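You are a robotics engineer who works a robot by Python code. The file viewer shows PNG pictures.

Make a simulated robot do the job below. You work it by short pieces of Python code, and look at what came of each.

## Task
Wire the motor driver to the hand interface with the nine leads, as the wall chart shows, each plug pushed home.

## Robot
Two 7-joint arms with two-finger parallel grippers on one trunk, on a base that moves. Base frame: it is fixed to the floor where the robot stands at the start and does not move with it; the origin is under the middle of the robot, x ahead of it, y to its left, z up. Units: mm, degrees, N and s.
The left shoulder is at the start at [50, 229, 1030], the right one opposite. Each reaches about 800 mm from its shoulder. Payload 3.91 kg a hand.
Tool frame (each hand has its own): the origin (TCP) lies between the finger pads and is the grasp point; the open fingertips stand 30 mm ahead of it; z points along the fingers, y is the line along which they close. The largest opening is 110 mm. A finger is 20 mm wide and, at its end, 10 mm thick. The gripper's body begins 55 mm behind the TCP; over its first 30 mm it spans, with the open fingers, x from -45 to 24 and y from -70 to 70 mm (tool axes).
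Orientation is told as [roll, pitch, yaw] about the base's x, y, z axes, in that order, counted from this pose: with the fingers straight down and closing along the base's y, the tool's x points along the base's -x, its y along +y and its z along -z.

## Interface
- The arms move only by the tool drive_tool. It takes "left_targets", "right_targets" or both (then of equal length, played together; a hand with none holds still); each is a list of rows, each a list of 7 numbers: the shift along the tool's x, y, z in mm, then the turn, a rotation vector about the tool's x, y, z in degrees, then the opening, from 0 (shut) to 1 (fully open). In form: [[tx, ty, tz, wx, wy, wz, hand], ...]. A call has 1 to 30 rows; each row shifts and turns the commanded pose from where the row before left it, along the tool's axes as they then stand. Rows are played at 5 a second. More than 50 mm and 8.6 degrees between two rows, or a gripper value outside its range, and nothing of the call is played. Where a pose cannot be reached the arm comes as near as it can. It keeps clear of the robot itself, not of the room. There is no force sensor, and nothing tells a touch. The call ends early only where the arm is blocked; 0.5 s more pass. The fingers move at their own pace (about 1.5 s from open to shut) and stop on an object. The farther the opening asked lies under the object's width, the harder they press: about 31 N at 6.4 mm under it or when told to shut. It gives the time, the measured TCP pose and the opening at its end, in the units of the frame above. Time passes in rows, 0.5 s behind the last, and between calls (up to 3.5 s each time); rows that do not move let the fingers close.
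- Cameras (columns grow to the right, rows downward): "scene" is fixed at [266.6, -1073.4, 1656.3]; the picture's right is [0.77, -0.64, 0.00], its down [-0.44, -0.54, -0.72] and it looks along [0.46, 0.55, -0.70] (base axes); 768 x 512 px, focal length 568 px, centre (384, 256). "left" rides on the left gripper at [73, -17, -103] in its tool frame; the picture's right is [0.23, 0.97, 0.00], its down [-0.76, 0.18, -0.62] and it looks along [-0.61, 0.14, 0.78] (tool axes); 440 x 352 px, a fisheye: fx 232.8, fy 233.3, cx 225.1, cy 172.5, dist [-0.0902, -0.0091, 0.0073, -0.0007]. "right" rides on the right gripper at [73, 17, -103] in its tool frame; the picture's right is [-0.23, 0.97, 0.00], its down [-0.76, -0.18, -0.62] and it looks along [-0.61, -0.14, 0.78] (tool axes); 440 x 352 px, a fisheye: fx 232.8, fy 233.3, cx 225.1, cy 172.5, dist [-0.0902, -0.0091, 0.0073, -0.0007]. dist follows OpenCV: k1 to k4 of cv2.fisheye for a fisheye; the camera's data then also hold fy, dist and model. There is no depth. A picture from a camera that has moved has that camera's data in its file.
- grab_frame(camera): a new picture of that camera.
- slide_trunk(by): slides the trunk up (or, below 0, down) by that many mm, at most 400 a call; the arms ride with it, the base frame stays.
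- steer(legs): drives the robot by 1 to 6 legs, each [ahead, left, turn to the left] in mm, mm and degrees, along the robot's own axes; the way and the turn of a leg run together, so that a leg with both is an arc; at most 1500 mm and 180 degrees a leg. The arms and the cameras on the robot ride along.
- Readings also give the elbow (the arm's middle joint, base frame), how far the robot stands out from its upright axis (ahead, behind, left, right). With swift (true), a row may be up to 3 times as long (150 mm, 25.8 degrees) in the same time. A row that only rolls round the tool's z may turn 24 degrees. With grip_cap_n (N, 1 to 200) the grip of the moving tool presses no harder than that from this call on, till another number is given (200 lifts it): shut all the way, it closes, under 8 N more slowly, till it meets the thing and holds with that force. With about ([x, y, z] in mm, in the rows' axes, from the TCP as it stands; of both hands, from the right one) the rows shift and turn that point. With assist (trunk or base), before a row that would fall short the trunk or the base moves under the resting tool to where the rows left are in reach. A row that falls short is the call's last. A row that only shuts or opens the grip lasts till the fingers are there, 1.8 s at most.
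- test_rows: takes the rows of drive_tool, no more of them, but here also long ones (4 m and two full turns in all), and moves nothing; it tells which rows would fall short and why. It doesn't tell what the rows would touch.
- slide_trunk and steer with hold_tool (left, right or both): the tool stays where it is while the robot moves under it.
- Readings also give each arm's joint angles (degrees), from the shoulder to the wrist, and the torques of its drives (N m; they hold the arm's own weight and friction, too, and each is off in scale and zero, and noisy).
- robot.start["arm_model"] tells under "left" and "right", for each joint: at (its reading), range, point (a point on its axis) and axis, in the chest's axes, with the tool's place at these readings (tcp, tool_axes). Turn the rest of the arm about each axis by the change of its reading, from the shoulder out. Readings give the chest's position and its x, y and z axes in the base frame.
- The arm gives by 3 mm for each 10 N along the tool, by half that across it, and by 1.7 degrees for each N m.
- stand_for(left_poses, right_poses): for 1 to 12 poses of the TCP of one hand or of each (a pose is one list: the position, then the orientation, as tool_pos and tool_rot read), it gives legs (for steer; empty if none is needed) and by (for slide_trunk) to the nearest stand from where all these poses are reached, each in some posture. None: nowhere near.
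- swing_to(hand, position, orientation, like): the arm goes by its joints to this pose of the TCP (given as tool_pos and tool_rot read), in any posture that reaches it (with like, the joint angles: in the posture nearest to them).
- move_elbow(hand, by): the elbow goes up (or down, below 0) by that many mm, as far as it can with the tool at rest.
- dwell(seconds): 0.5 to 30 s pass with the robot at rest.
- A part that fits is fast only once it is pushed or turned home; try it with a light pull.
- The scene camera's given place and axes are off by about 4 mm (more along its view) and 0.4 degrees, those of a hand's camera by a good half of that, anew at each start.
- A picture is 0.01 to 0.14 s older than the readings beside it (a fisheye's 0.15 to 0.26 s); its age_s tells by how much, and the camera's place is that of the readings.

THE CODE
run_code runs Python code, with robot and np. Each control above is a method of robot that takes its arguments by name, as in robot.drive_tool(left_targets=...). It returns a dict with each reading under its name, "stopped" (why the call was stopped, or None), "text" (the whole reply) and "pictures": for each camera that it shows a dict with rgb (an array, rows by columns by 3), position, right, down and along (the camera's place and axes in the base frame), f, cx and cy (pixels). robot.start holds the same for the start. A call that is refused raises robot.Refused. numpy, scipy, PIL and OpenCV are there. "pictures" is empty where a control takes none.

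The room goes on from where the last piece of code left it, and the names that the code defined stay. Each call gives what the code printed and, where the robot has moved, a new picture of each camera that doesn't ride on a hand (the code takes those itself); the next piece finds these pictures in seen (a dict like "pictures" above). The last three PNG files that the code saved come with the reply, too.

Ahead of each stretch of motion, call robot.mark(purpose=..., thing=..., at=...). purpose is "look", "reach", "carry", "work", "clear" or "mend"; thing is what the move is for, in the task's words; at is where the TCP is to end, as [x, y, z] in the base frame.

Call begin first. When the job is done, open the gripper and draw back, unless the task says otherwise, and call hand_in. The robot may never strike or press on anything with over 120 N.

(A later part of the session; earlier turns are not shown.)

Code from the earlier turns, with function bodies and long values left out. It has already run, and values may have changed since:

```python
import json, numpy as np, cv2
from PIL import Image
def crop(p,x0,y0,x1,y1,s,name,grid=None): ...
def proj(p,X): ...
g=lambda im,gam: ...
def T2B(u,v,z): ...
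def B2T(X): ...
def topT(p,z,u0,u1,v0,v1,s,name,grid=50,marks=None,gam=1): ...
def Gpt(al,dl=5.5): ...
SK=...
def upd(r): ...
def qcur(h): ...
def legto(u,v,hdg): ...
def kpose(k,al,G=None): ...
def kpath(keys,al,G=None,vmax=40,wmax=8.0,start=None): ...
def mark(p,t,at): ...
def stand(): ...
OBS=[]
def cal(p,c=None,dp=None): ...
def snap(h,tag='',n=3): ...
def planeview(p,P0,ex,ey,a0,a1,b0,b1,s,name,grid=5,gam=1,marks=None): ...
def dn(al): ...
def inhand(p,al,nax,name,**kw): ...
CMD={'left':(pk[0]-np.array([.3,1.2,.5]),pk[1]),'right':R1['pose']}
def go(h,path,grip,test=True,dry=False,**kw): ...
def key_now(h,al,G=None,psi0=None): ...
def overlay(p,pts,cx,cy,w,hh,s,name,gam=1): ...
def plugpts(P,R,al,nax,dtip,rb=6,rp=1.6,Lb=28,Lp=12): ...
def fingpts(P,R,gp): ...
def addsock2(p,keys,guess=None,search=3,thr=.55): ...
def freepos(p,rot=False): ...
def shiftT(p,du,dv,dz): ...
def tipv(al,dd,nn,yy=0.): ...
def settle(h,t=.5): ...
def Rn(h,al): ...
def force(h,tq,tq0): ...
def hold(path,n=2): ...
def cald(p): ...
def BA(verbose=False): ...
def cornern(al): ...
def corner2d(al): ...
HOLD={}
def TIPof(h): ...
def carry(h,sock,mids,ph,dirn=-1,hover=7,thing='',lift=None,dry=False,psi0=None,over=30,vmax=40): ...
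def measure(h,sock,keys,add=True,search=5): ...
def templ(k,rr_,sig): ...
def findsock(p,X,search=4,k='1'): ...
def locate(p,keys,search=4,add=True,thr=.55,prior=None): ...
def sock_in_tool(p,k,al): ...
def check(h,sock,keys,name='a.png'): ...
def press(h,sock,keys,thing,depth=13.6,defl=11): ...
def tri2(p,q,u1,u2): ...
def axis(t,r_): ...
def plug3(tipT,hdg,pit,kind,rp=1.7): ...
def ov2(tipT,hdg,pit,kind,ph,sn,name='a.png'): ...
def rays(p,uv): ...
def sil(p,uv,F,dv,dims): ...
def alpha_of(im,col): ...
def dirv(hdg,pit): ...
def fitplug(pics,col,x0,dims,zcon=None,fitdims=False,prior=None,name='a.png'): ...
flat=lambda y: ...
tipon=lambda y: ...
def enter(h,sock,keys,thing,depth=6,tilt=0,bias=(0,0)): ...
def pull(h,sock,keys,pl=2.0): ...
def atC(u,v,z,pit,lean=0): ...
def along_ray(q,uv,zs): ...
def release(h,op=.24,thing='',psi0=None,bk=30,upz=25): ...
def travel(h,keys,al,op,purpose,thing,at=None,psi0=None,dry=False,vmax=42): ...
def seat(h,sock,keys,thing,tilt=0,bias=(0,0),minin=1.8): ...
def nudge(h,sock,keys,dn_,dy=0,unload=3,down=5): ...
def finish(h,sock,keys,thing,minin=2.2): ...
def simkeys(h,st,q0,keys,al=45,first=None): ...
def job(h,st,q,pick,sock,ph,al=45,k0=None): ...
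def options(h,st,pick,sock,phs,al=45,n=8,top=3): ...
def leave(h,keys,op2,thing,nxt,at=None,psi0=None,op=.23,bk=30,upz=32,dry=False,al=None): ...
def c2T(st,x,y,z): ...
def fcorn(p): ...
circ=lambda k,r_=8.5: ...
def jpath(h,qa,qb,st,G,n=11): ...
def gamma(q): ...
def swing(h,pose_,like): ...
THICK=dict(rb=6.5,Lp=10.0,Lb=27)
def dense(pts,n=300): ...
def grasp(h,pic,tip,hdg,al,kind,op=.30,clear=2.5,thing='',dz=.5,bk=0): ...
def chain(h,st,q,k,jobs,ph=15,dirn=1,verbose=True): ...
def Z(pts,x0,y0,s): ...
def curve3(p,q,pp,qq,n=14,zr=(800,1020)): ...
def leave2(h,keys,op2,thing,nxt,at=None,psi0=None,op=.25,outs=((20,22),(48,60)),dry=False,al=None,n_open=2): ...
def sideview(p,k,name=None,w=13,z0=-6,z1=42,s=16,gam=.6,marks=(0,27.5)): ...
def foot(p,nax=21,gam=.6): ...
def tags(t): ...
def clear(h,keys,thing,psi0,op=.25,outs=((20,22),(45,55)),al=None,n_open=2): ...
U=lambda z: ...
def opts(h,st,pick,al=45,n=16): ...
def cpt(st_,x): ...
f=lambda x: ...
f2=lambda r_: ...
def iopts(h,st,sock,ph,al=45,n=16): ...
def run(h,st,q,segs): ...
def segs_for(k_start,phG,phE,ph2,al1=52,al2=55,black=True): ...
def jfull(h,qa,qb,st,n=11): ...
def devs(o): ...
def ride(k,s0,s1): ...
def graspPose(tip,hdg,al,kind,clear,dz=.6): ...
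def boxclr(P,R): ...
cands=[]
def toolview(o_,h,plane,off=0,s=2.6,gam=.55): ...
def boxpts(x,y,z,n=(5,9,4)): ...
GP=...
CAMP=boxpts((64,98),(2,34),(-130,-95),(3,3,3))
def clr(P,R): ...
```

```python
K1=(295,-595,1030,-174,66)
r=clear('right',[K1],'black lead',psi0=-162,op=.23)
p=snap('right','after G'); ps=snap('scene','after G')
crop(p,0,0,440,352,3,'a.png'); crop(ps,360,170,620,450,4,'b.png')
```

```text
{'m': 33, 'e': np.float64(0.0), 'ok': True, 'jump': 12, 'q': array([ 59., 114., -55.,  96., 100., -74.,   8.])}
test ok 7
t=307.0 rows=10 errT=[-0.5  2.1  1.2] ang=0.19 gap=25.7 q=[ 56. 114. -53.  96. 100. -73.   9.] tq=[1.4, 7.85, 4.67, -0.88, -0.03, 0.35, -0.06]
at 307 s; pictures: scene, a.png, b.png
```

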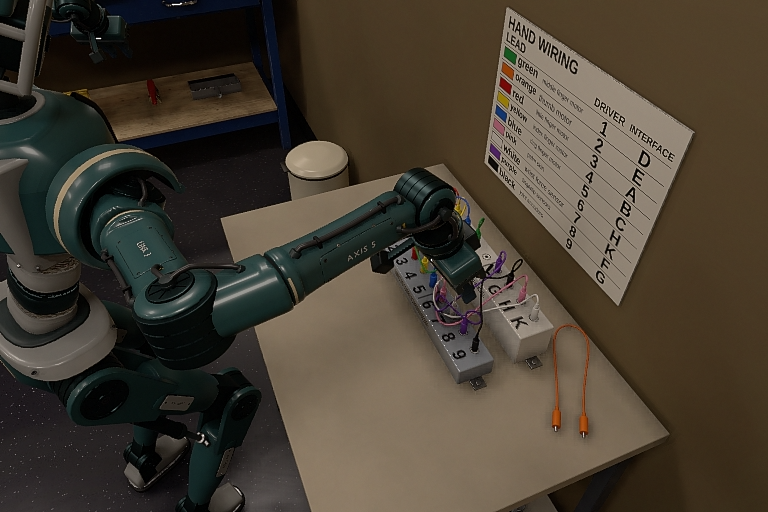

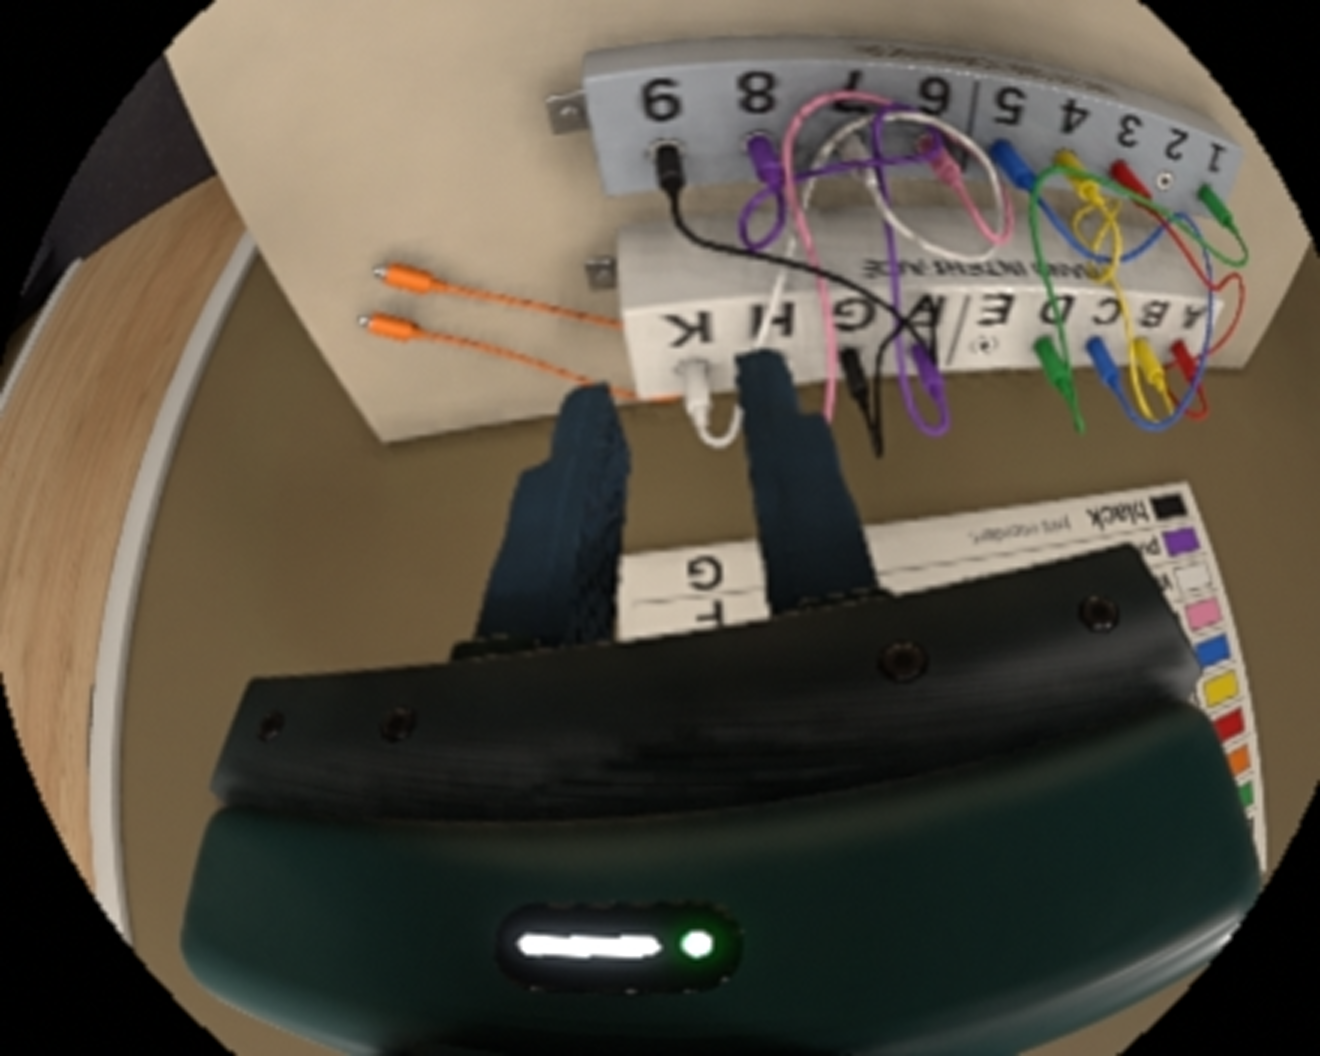

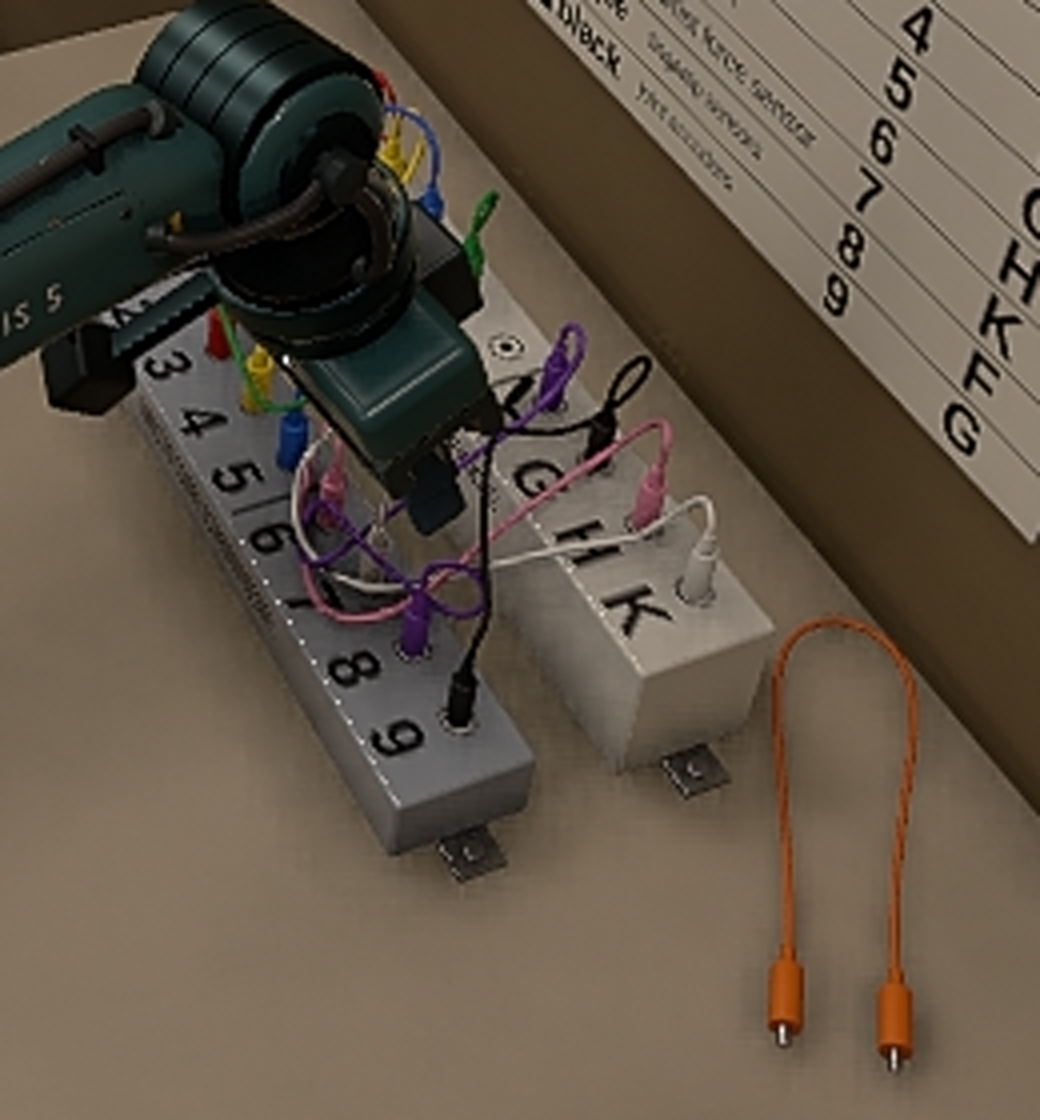

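```python
def tri2(pa,xa,pb,xb):
    from scipy.optimize import least_squares
    f=lambda X:np.r_[proj(pa,X)-xa,proj(pb,X)-xb]
    s_=least_squares(f,T2B(450,-480,900)); return B2T(s_.x).round(),np.abs(s_.fun).max().round(1)
for nm,xa,xb in(('black',(521.25,259.5),(293.3,152.3)),('purple',(503,251.25),(311.7,144.7)),('green',(483.5,218),(360,144)),('white',(535,294.5),(239,148))):
    print(nm,tri2(cal(ps),xa,cald(p),xb))
S1=(-297,-530,65.5,1128)
kk=ride(K1,(-291.5,-181,27.6,1128),S1); print(np.round(kk)); leg=legto(*S1[:3]); print(leg)
mark('reach','orange lead',kpose(kk,45,None)[0])
r=upd(robot.steer(legs=[leg])); print(r['text'][:600])
for h in('left','right'): CMD[h]=snap(h)['pose']
print(stand(), np.round(key_now('right',50,psi0=-135),1), qcur('right'))
p=OBS[-1]; ps=snap('scene','stand5'); crop(p,0,0,440,352,3,'a.png')
```

```text
black (array([ 475., -495.,  925.]), np.float64(1.9))
purple (array([ 451., -469.,  930.]), np.float64(2.3))
green (array([ 473., -362.,  922.]), np.float64(1.2))
white (array([ 446., -581.,  927.]), np.float64(3.0))
[ 420. -496. 1030. -136.   66.]
[-263.30211872349906, -244.15450276316116, 37.9]
time: 309.7
left_tool_pos: [130.8, 107.8, 1074.7]
left_tool_rot: [0.0, -37.5, 88.1]
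left_finger_gap: 25.5
left_joint angles: [135.9, 83.4, -117.9, 128.8, -112.6, 95.7, -100.3]
left_joint torques: [5.88, -10.03, 5.66, 0.15, -0.16, -0.05, -0.11]
left_elbow: [-164.0, -41.7, 1165.2]
right_tool_pos: [855.1, -649.4, 1050.6]
right_tool_rot: [-0.1, -21.0, 26.9]
right_finger_gap: 25.7
right_joint angles: [56.4, 113.6, -53.3, 95.9, 100.0, -73.1, 8.8]
right_joint torques: [2.03, 8.93, 4.35, -0.75, -0.08, 0.49, -0.01]
right_elbow: [541.3, -836.3, 1204.2]
trunk travel left (down, up): [-354.0, 149.0]
robot
(np.float64(-299.5664095391803), np.float64(-531.0328580001467), np.float64(65.5), np.float64(1134.0)) [ 417.  -494.7 1029.2 -135.9   61. ] [ 56.4 113.6 -53.3  95.9 100.  -73.1   8.8]
at 310 s; pictures: scene, a.png
```

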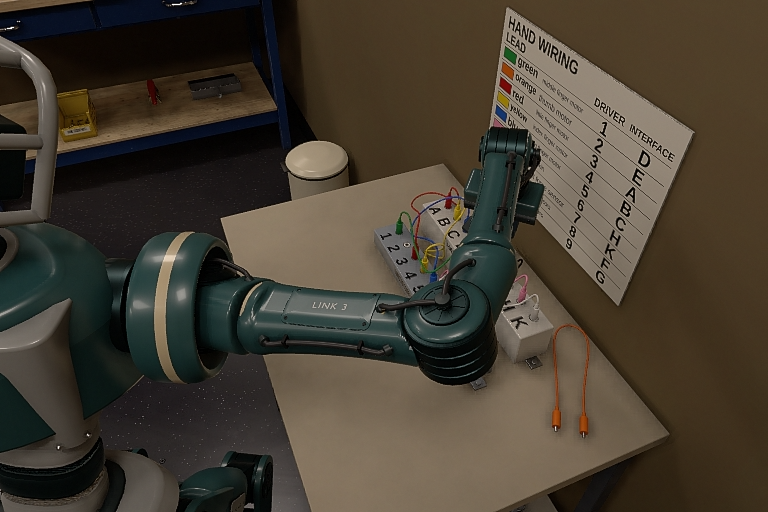

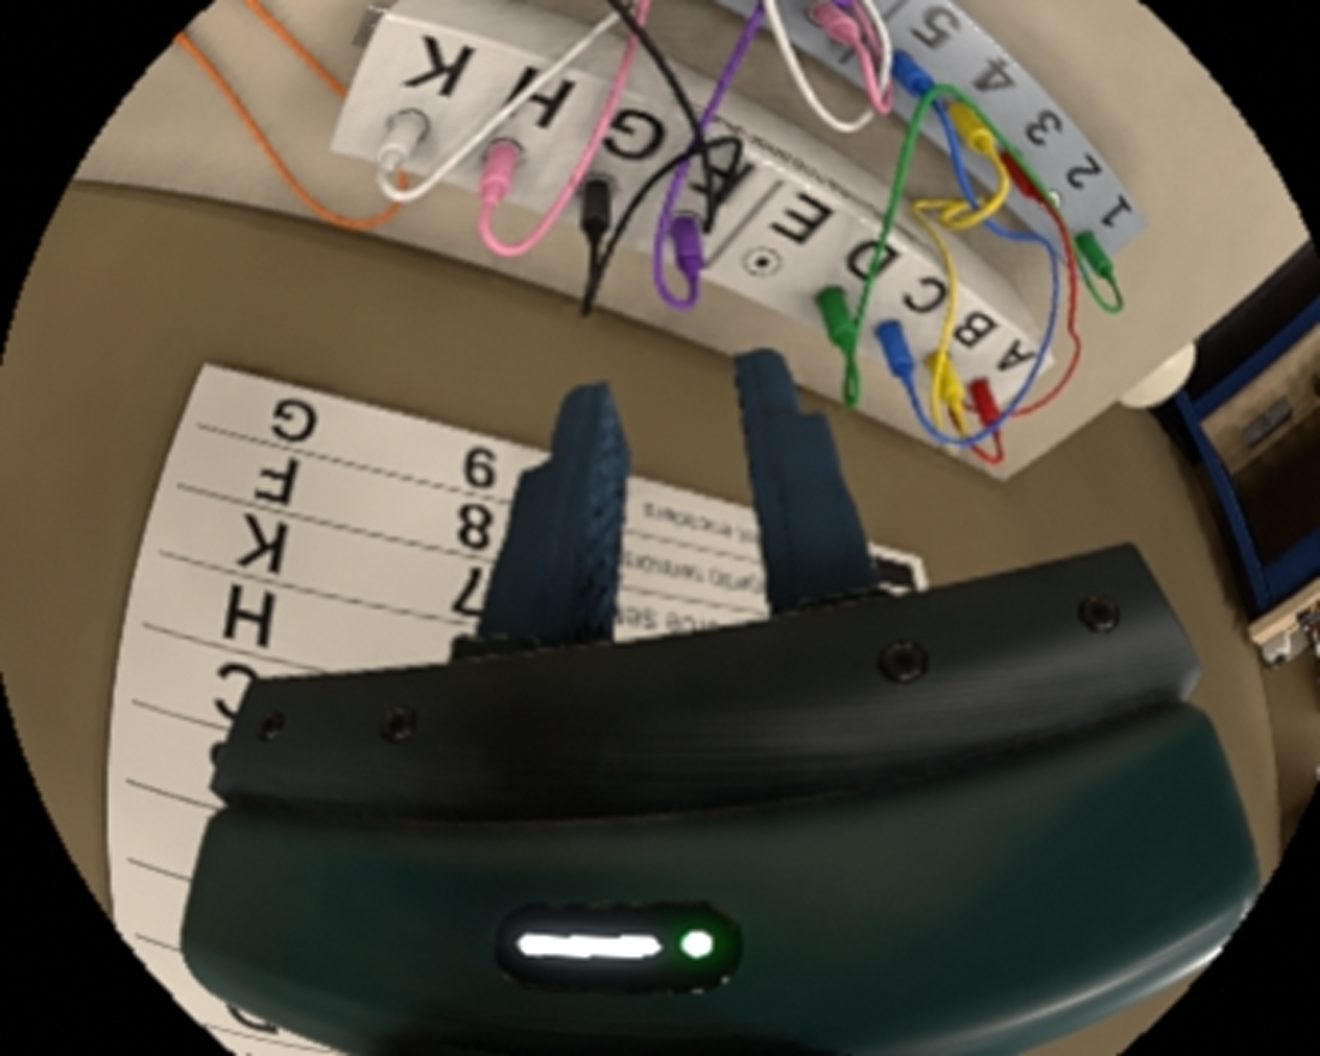

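```python
al=50; Pg,Rg=graspPose((397,-758),-124,al,THICK,5); gk=B2T(Pg+Rg@Gpt(al)); print(gk)
ks=[(405,-650,980,-130,28),(gk[0]-1,gk[1]-2,gk[2]+75,-124,2),(gk[0],gk[1],gk[2]+45,-124,0)]
path=kpath([key_now('right',al,psi0=-135)]+ks,al,vmax=42)
for P,R in path: print(B2T(P).round(),clr(P,R))
travel('right',ks,al,.28,'reach','orange lead',at=Pg,psi0=-135,dry=True)
```

```text
[ 413.96 -732.86  805.7 ]
[ 404. -526. 1050.] {'iface': 222, 'K': 182, 'Karc': 150, 'wall': 129}
[ 403. -562. 1045.] {'iface': 221, 'K': 184, 'Karc': 152, 'wall': 124}
[ 402. -596. 1034.] {'iface': 215, 'K': 175, 'Karc': 144, 'wall': 119}
[ 403. -626. 1021.] {'iface': 198, 'K': 156, 'Karc': 126, 'wall': 111}
[ 405. -653. 1005.] {'iface': 176, 'K': 135, 'Karc': 104, 'wall': 101}
[ 408. -678.  987.] {'iface': 150, 'K': 112, 'Karc': 82, 'wall': 88}
[ 412. -702.  963.] {'iface': 120, 'K': 90, 'Karc': 65, 'wall': 73}
[ 417. -721.  931.] {'iface': 86, 'K': 73, 'Karc': 57, 'wall': 59}
[ 420. -725.  892.] {'iface': 52, 'K': 50, 'Karc': 37, 'wall': 49}
[ 420. -723.  875.] {'iface': 40, 'K': 42, 'Karc': 33, 'wall': 47}
[ 417. -495. 1029. -136.   61.] {'m': 15, 'e': np.float64(0.0), 'ok': True, 'jump': 8, 'q': array([  11.,   91.,  -44.,   49.,   90., -100.,  -34.])}
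test ok 10
at 310 s; pictures: scene
```

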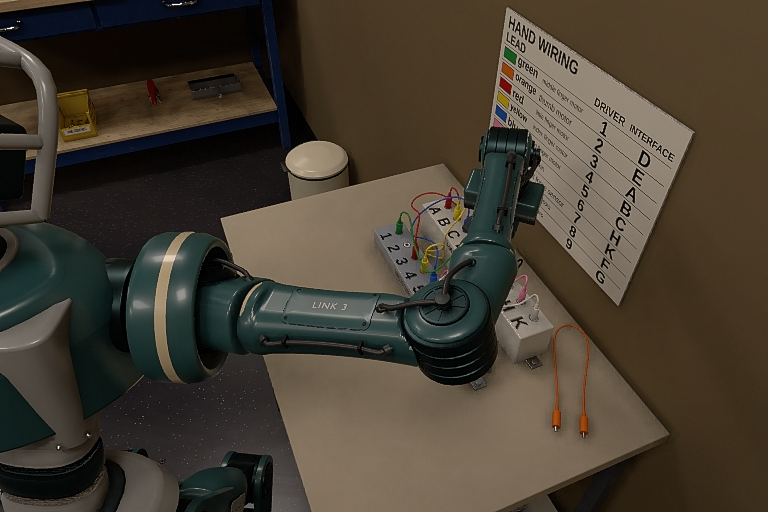

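```python
r=travel('right',ks,al,.28,'reach','orange lead',at=Pg,psi0=-135)
po1=snap('right','pre o1'); ps=snap('scene','pre o1')
topT(cal(po1),806.5,375,470,-800,-705,10,'a.png',10)
crop(po1,0,0,440,352,3,'b.png')
```

```text
t=312.5 rows=12 errT=[ 1.8  1.6 -0.2] ang=0.34 gap=30.6 q=[  34.   90.  -65.   48.   89. -101.  -34.] tq=[2.96, 15.78, 2.33, -0.88, -0.29, -0.67, 0.04]
at 313 s; pictures: scene, a.png, b.png
```

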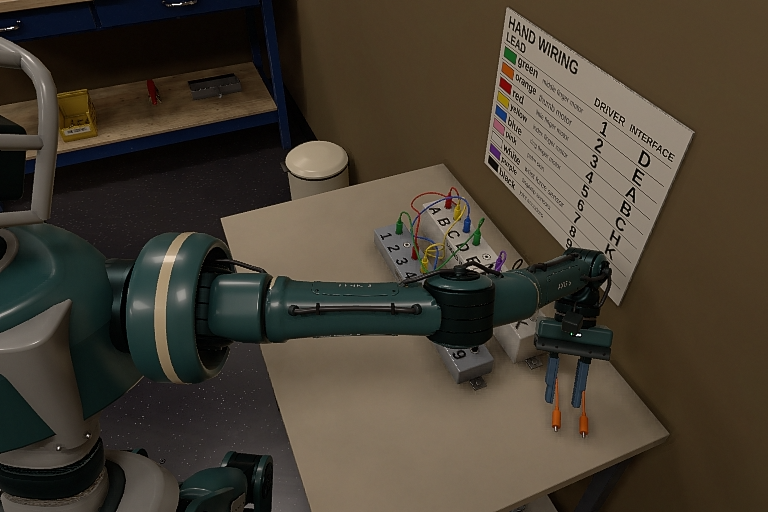

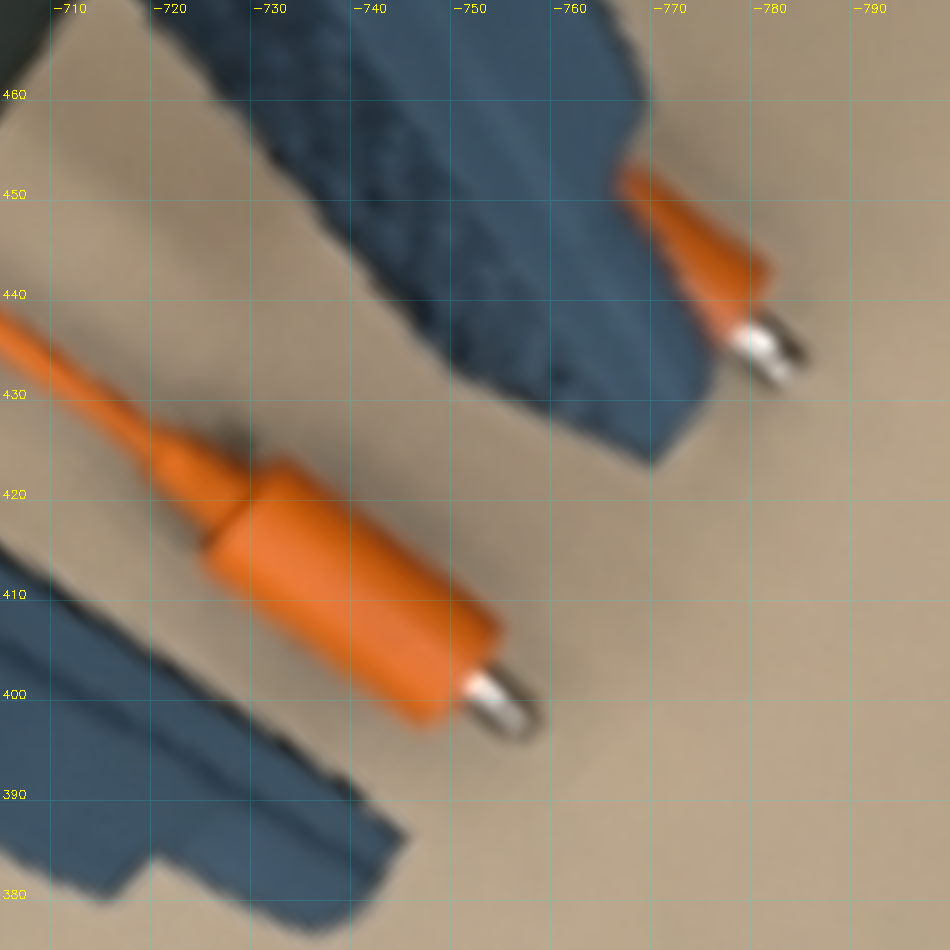

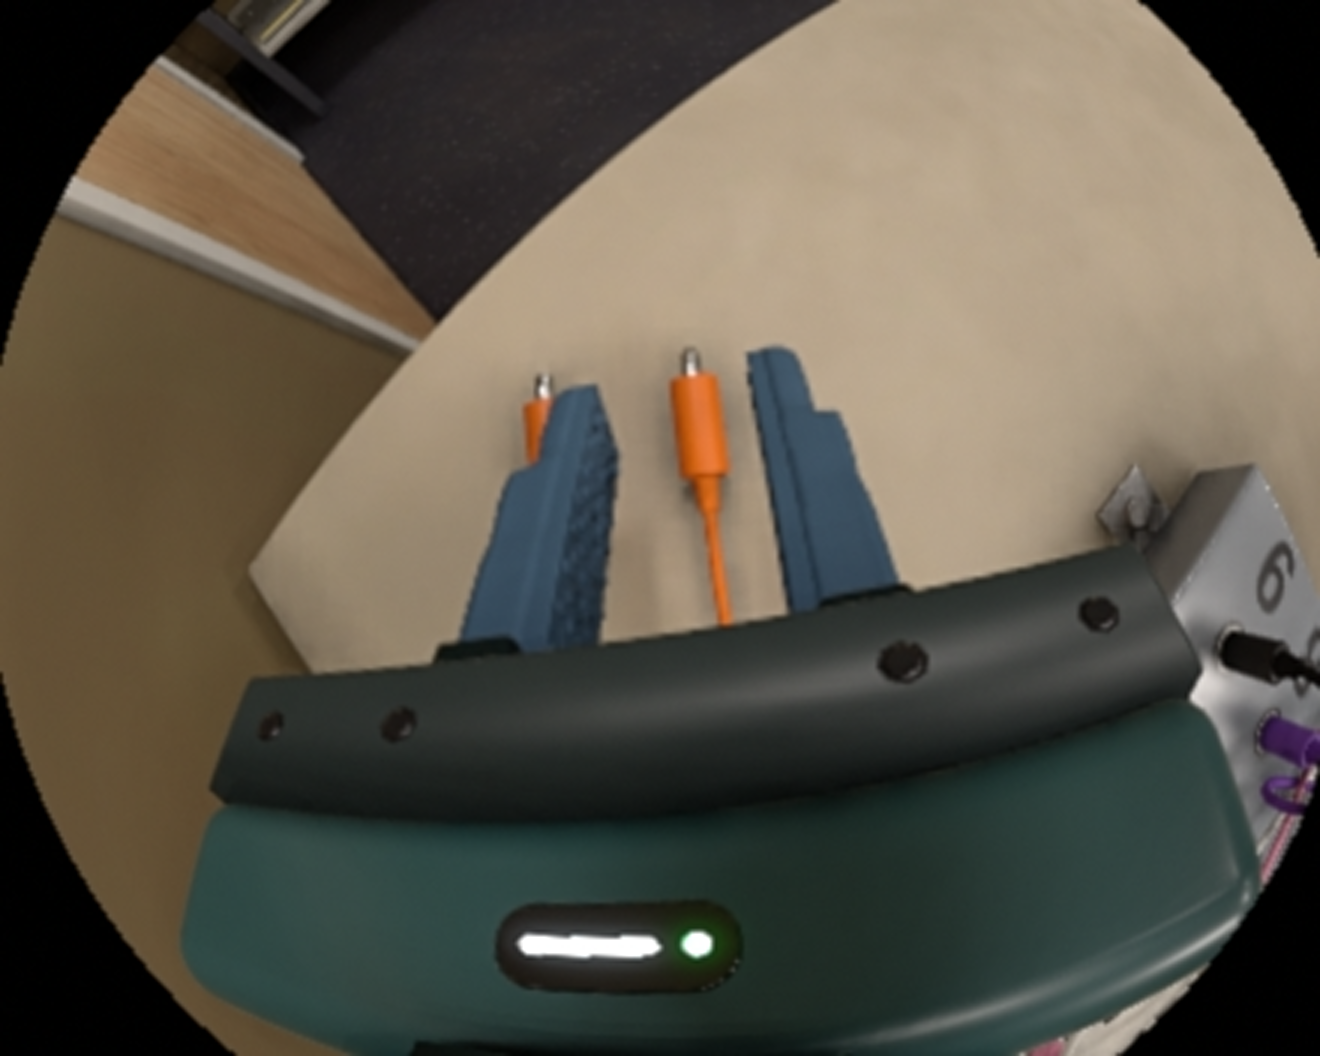

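```python
print(clr(*graspPose((396.5,-758.8),-127.5,50,THICK,4.5)))
r=grasp('right',po1,(396.5,-758.8),-127.5,50,THICK,op=.28,clear=4.5,thing='orange lead',dz=.6)
```

```text
{'iface': 19, 'K': 37, 'Karc': 19, 'wall': 39}
t=314.6 rows=7 errT=[1.8 0.7 1.1] ang=0.34 gap=12.0 q=[ 32.  84. -66.  38.  91. -98. -36.] tq=[2.86, 16.05, 1.83, -1.44, -0.34, -0.78, -0.02]
corner z 801.76 chest [0.0, 0.0, 1.0] n 24.371730030426935 d 41.44407272178596
at 315 s; pictures: scene, a.png, b.png
```

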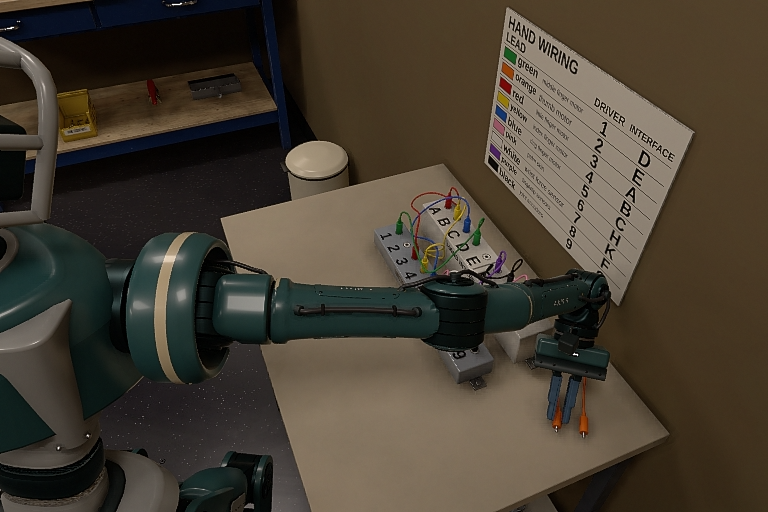

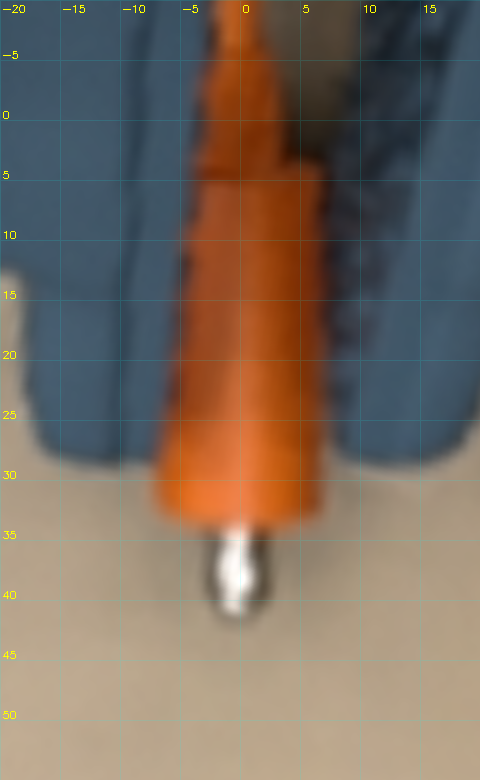

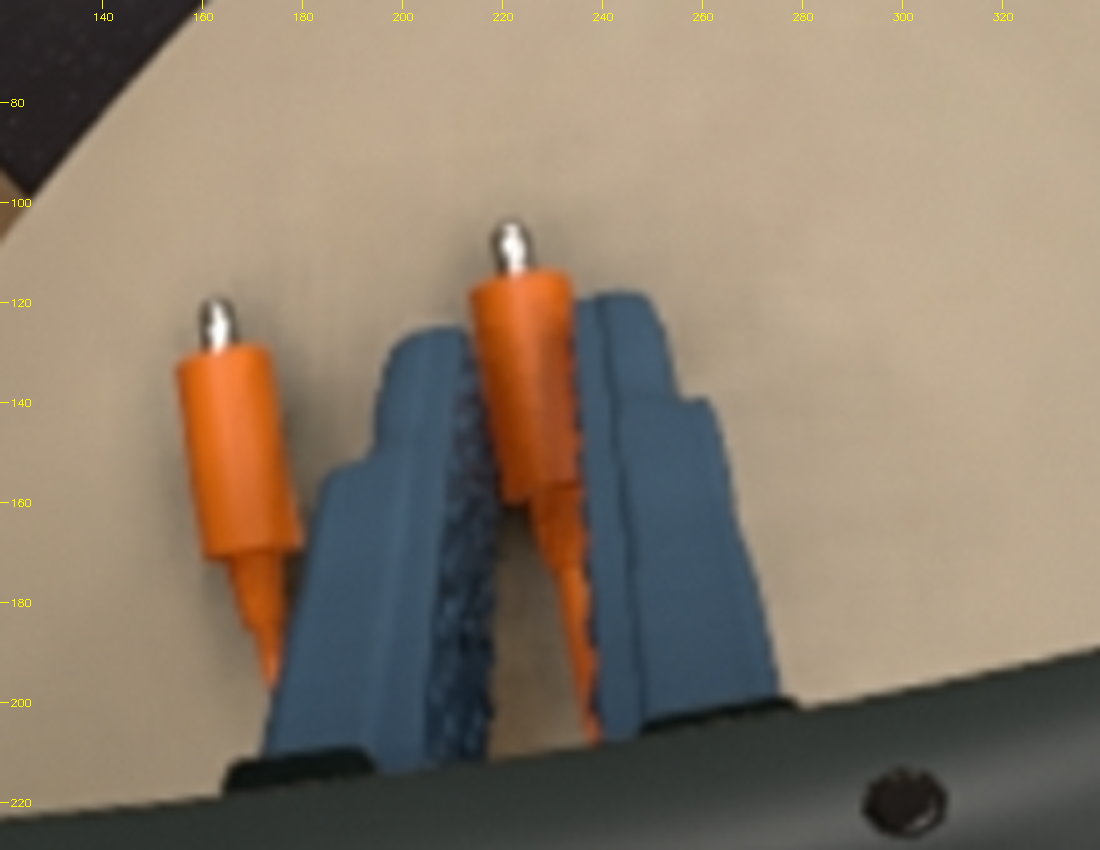

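```python
HOLD['right'].update(d=41.5,n=23.7,y=.2)
mids=[(440,-700,915,-135,38),(480,-605,943,-146,72),(486,-505,940,-153,88),(468,-432,926,-155,90)]
H=HOLD['right']; T=TIPof('right'); k0=key_now('right',50,T,-127); s=SK['E']
keys=[k0,(k0[0]+4,k0[1]+4,k0[2]+35,k0[3]-.8,k0[4]+6)]+mids+[(s[0],s[1],s[2]+28,-155,90),(s[0],s[1],s[2]+5,-155,90)]
for P,R in kpath(keys,50,T): print(B2T(P+R@T).round(),clr(P,R),'cam',np.array([B2T(P+R@c_) for c_ in CAMP]).min(0).round())
carry('right','E',mids,25,dirn=-1,hover=5,lift=(4,4,35),over=28,psi0=-127,thing='orange lead',dry=True)
```

```text
[ 396. -758.  826.] {'iface': 34, 'K': 44, 'Karc': 38, 'wall': 45} cam [ 381. -743.  966.]
[ 402. -752.  856.] {'iface': 58, 'K': 62, 'Karc': 45, 'wall': 51} cam [ 375. -752. 1001.]
[ 412. -740.  878.] {'iface': 84, 'K': 72, 'Karc': 57, 'wall': 57} cam [ 371. -757. 1025.]
[ 423. -726.  895.] {'iface': 109, 'K': 85, 'Karc': 61, 'wall': 62} cam [ 368. -758. 1042.]
[ 433. -711.  908.] {'iface': 130, 'K': 98, 'Karc': 71, 'wall': 64} cam [ 365. -756. 1053.]
[ 443. -694.  918.] {'iface': 145, 'K': 109, 'Karc': 81, 'wall': 67} cam [ 360. -751. 1057.]
[ 453. -678.  927.] {'iface': 155, 'K': 119, 'Karc': 90, 'wall': 67} cam [ 353. -747. 1054.]
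[ 463. -659.  934.] {'iface': 156, 'K': 126, 'Karc': 95, 'wall': 68} cam [ 346. -738. 1047.]
[ 472. -638.  940.] {'iface': 155, 'K': 126, 'Karc': 92, 'wall': 72} cam [ 338. -724. 1037.]
[ 479. -613.  943.] {'iface': 151, 'K': 118, 'Karc': 84, 'wall': 79} cam [ 330. -702. 1023.]
[ 482. -582.  943.] {'iface': 143, 'K': 106, 'Karc': 73, 'wall': 89} cam [ 320. -671. 1005.]
[ 485. -543.  942.] {'iface': 134, 'K': 94, 'Karc': 62, 'wall': 100} cam [ 311. -629.  986.]
[ 486. -504.  940.] {'iface': 127, 'K': 85, 'Karc': 55, 'wall': 108} cam [ 306. -586.  973.]
[ 480. -466.  936.] {'iface': 121, 'K': 84, 'Karc': 49, 'wall': 117} cam [ 298. -545.  965.]
[ 468. -432.  926.] {'iface': 110, 'K': 95, 'Karc': 57, 'wall': 131} cam [ 285. -509.  953.]
[ 454. -415.  897.] {'iface': 81, 'K': 95, 'Karc': 63, 'wall': 145} cam [ 271. -492.  924.]
[ 454. -415.  879.] {'iface': 63, 'K': 89, 'Karc': 62, 'wall': 145} cam [ 271. -492.  907.]
{'m': 19, 'e': np.float64(0.0), 'ok': True, 'jump': 20, 'q': array([ 58., 102., -81., 108.,  34., -43.,  81.])}
test ok 17
at 315 s; pictures: scene
```

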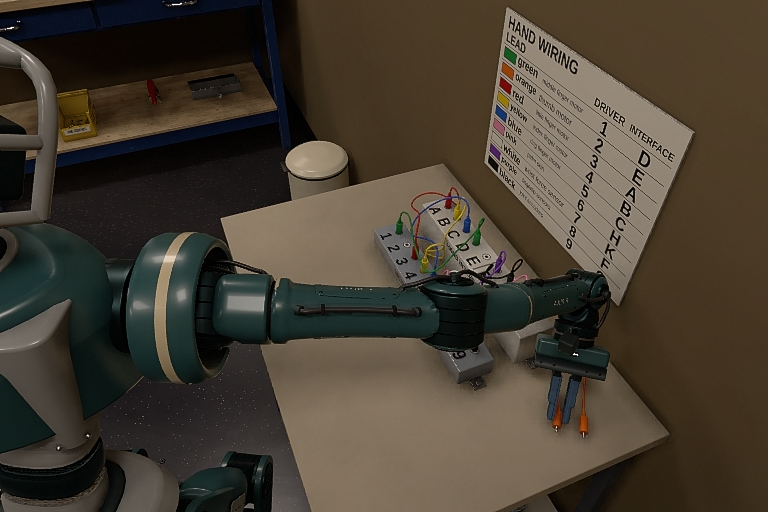

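```python
mids=[(440,-700,915,-135,38),(481,-605,940,-146,72),(489,-505,936,-153,88),(471,-436,914,-155,90)]
r=carry('right','E',mids,25,dirn=-1,hover=5,lift=(4,4,35),over=21,psi0=-127,thing='orange lead')
p=measure('right','E',['E'],search=5)
ps=snap('scene','hover E'); crop(ps,440,200,660,450,4,'c.png')
```

```text
t=318.6 rows=19 errT=[-0.9  0.4  0.6] ang=0.21 gap=12.0 q=[ 46. 103. -71. 108.  34. -41.  84.] tq=[3.29, 9.57, 4.55, -0.44, -0.41, 0.03, -0.06]
E:0.77 dpT [-0.02 -0.09 -0.12] maxres px 0.0
tip-socket [-0.57  0.76  4.93]
at 319 s; pictures: scene, a.png, b.png, c.png
```

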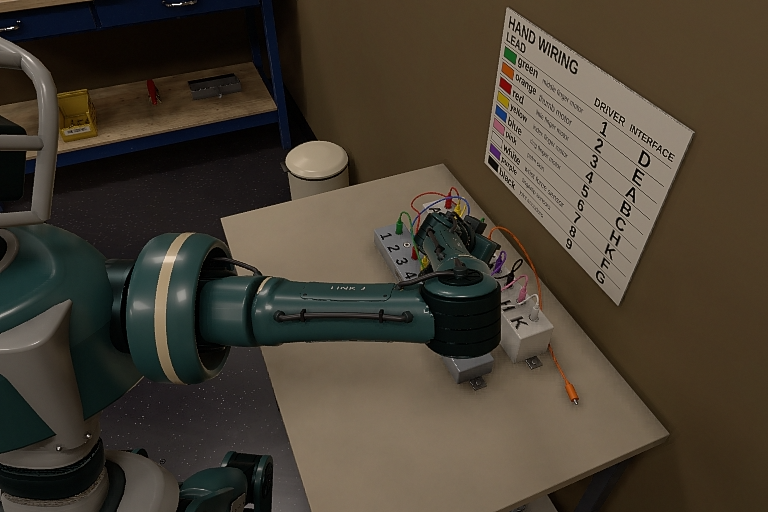

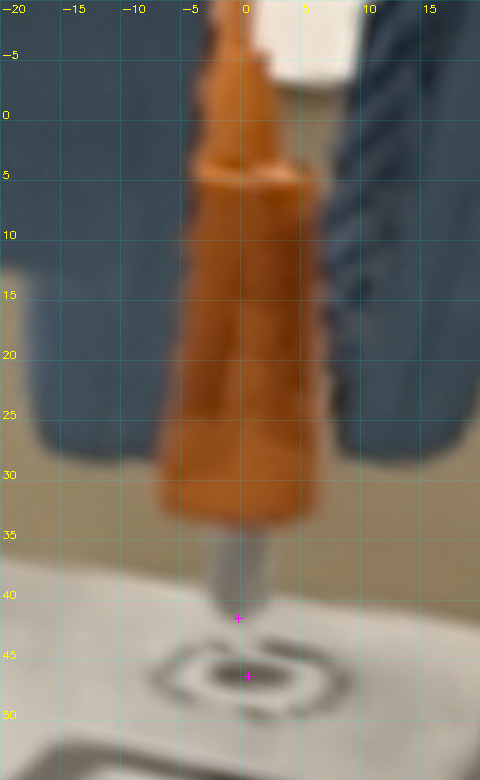

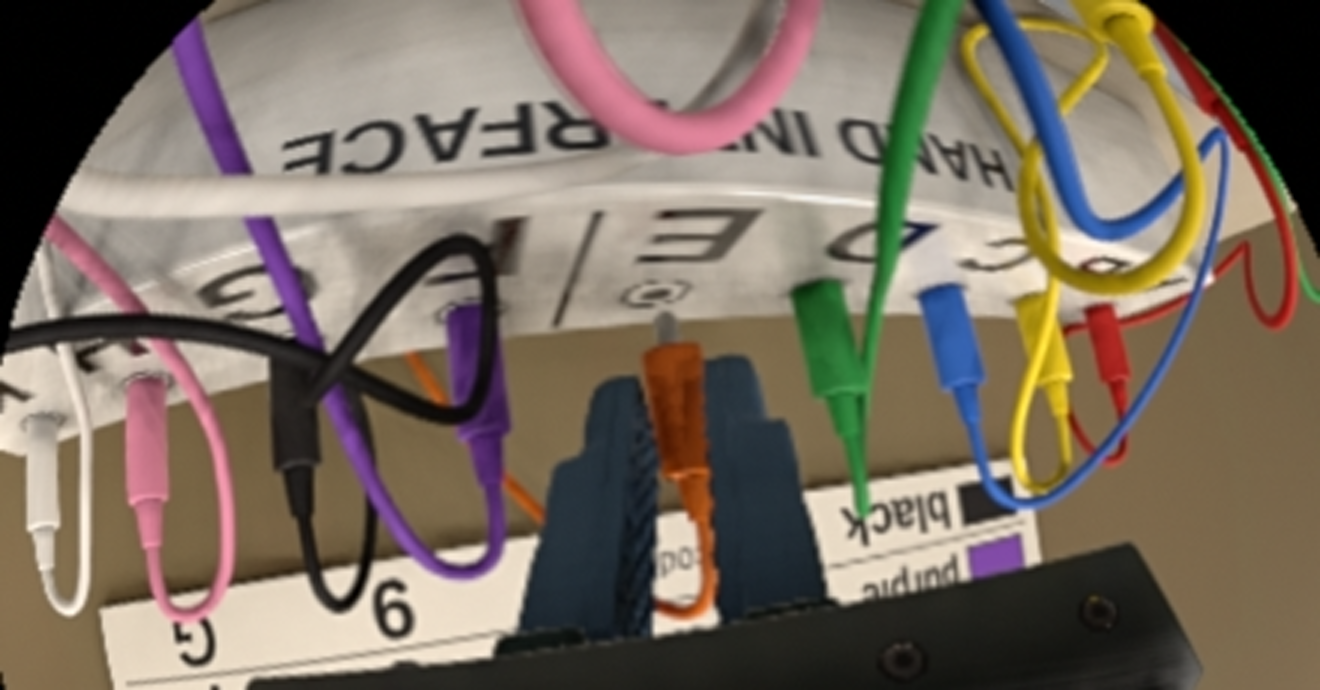

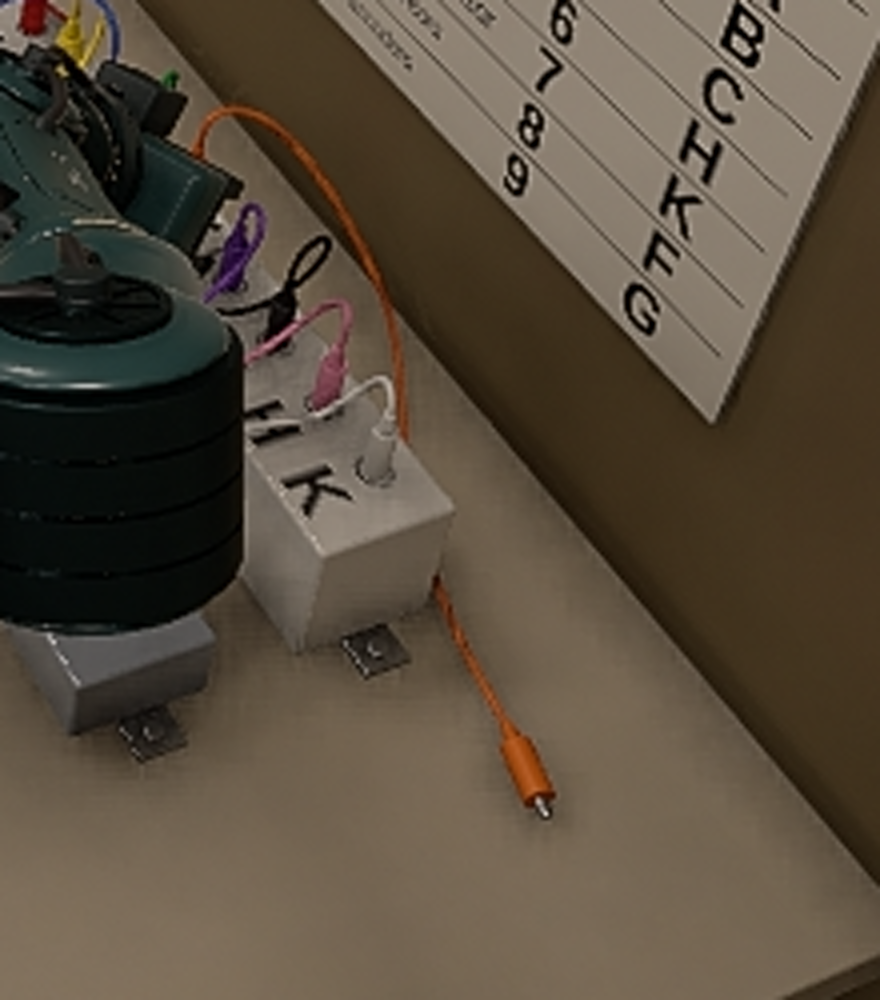

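```python
ok=seat('right','E',['E'],'orange lead',bias=(0,0))
print(ok, HOLD['right'].get('e'))
p=snap('right','E seated'); ps=snap('scene','E seated')
Image.fromarray(np.hstack([sideview(p,k) for k in ['F','E','D']])).save('c.png')
topT(cal(ps),806.5,390,590,-780,-580,5,'b.png',20)
```

```text
t=320.5 rows=6 errT=[-0.6  0.4  2.2] ang=0.05 gap=12.0 q=[ 46. 102. -72. 107.  32. -40.  86.] tq=[2.22, 9.83, 3.39, -0.55, -0.25, 0.07, 0.0]
E:0.46 dpT [0. 0. 0.] maxres px None
tip-socket [-0.06 -0.29 -2.88] deflT [ 0.1 -0.2  2.2] F [-0.3  0.6  2.4] chest [-4.  0.] sock(d,n,y) [38.62 23.87  0.44]
t=321.7 rows=6 errT=[-2.3  0.1 11.6] ang=1.06 gap=12.0 q=[ 45. 102. -73. 107.  28. -40.  89.] tq=[-0.67, 5.9, 0.22, -0.06, 0.86, -0.1, 0.01]
E:0.29 dpT [0. 0. 0.] maxres px None
tip-socket [ 0.26 -0.88 -9.38] deflT [-0.4 -1.1 11. ] F [-0.9  1.  11.8] chest [-23.   1.] sock(d,n,y) [32.13 23.99  1.12]
t=322.6 rows=4 errT=[-0.2  0.5 -1. ] ang=0.49 gap=12.0 q=[ 45. 102. -72. 106.  32. -40.  86.] tq=[4.65, 12.14, 5.55, -1.24, -1.03, -0.26, -0.06]
E:0.35 dpT [0. 0. 0.] maxres px None
tip-socket [ 0.07 -0.34 -8.66] deflT [ 0.5 -0.1 -0.7] F [ 1.5  1.  -4.6] chest [4. 0.] sock(d,n,y) [32.84 23.69  0.54]
moved out by 0.72
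True [ 0.07 -0.34 -8.66]
at 323 s; pictures: scene, a.png, c.png, b.png
```

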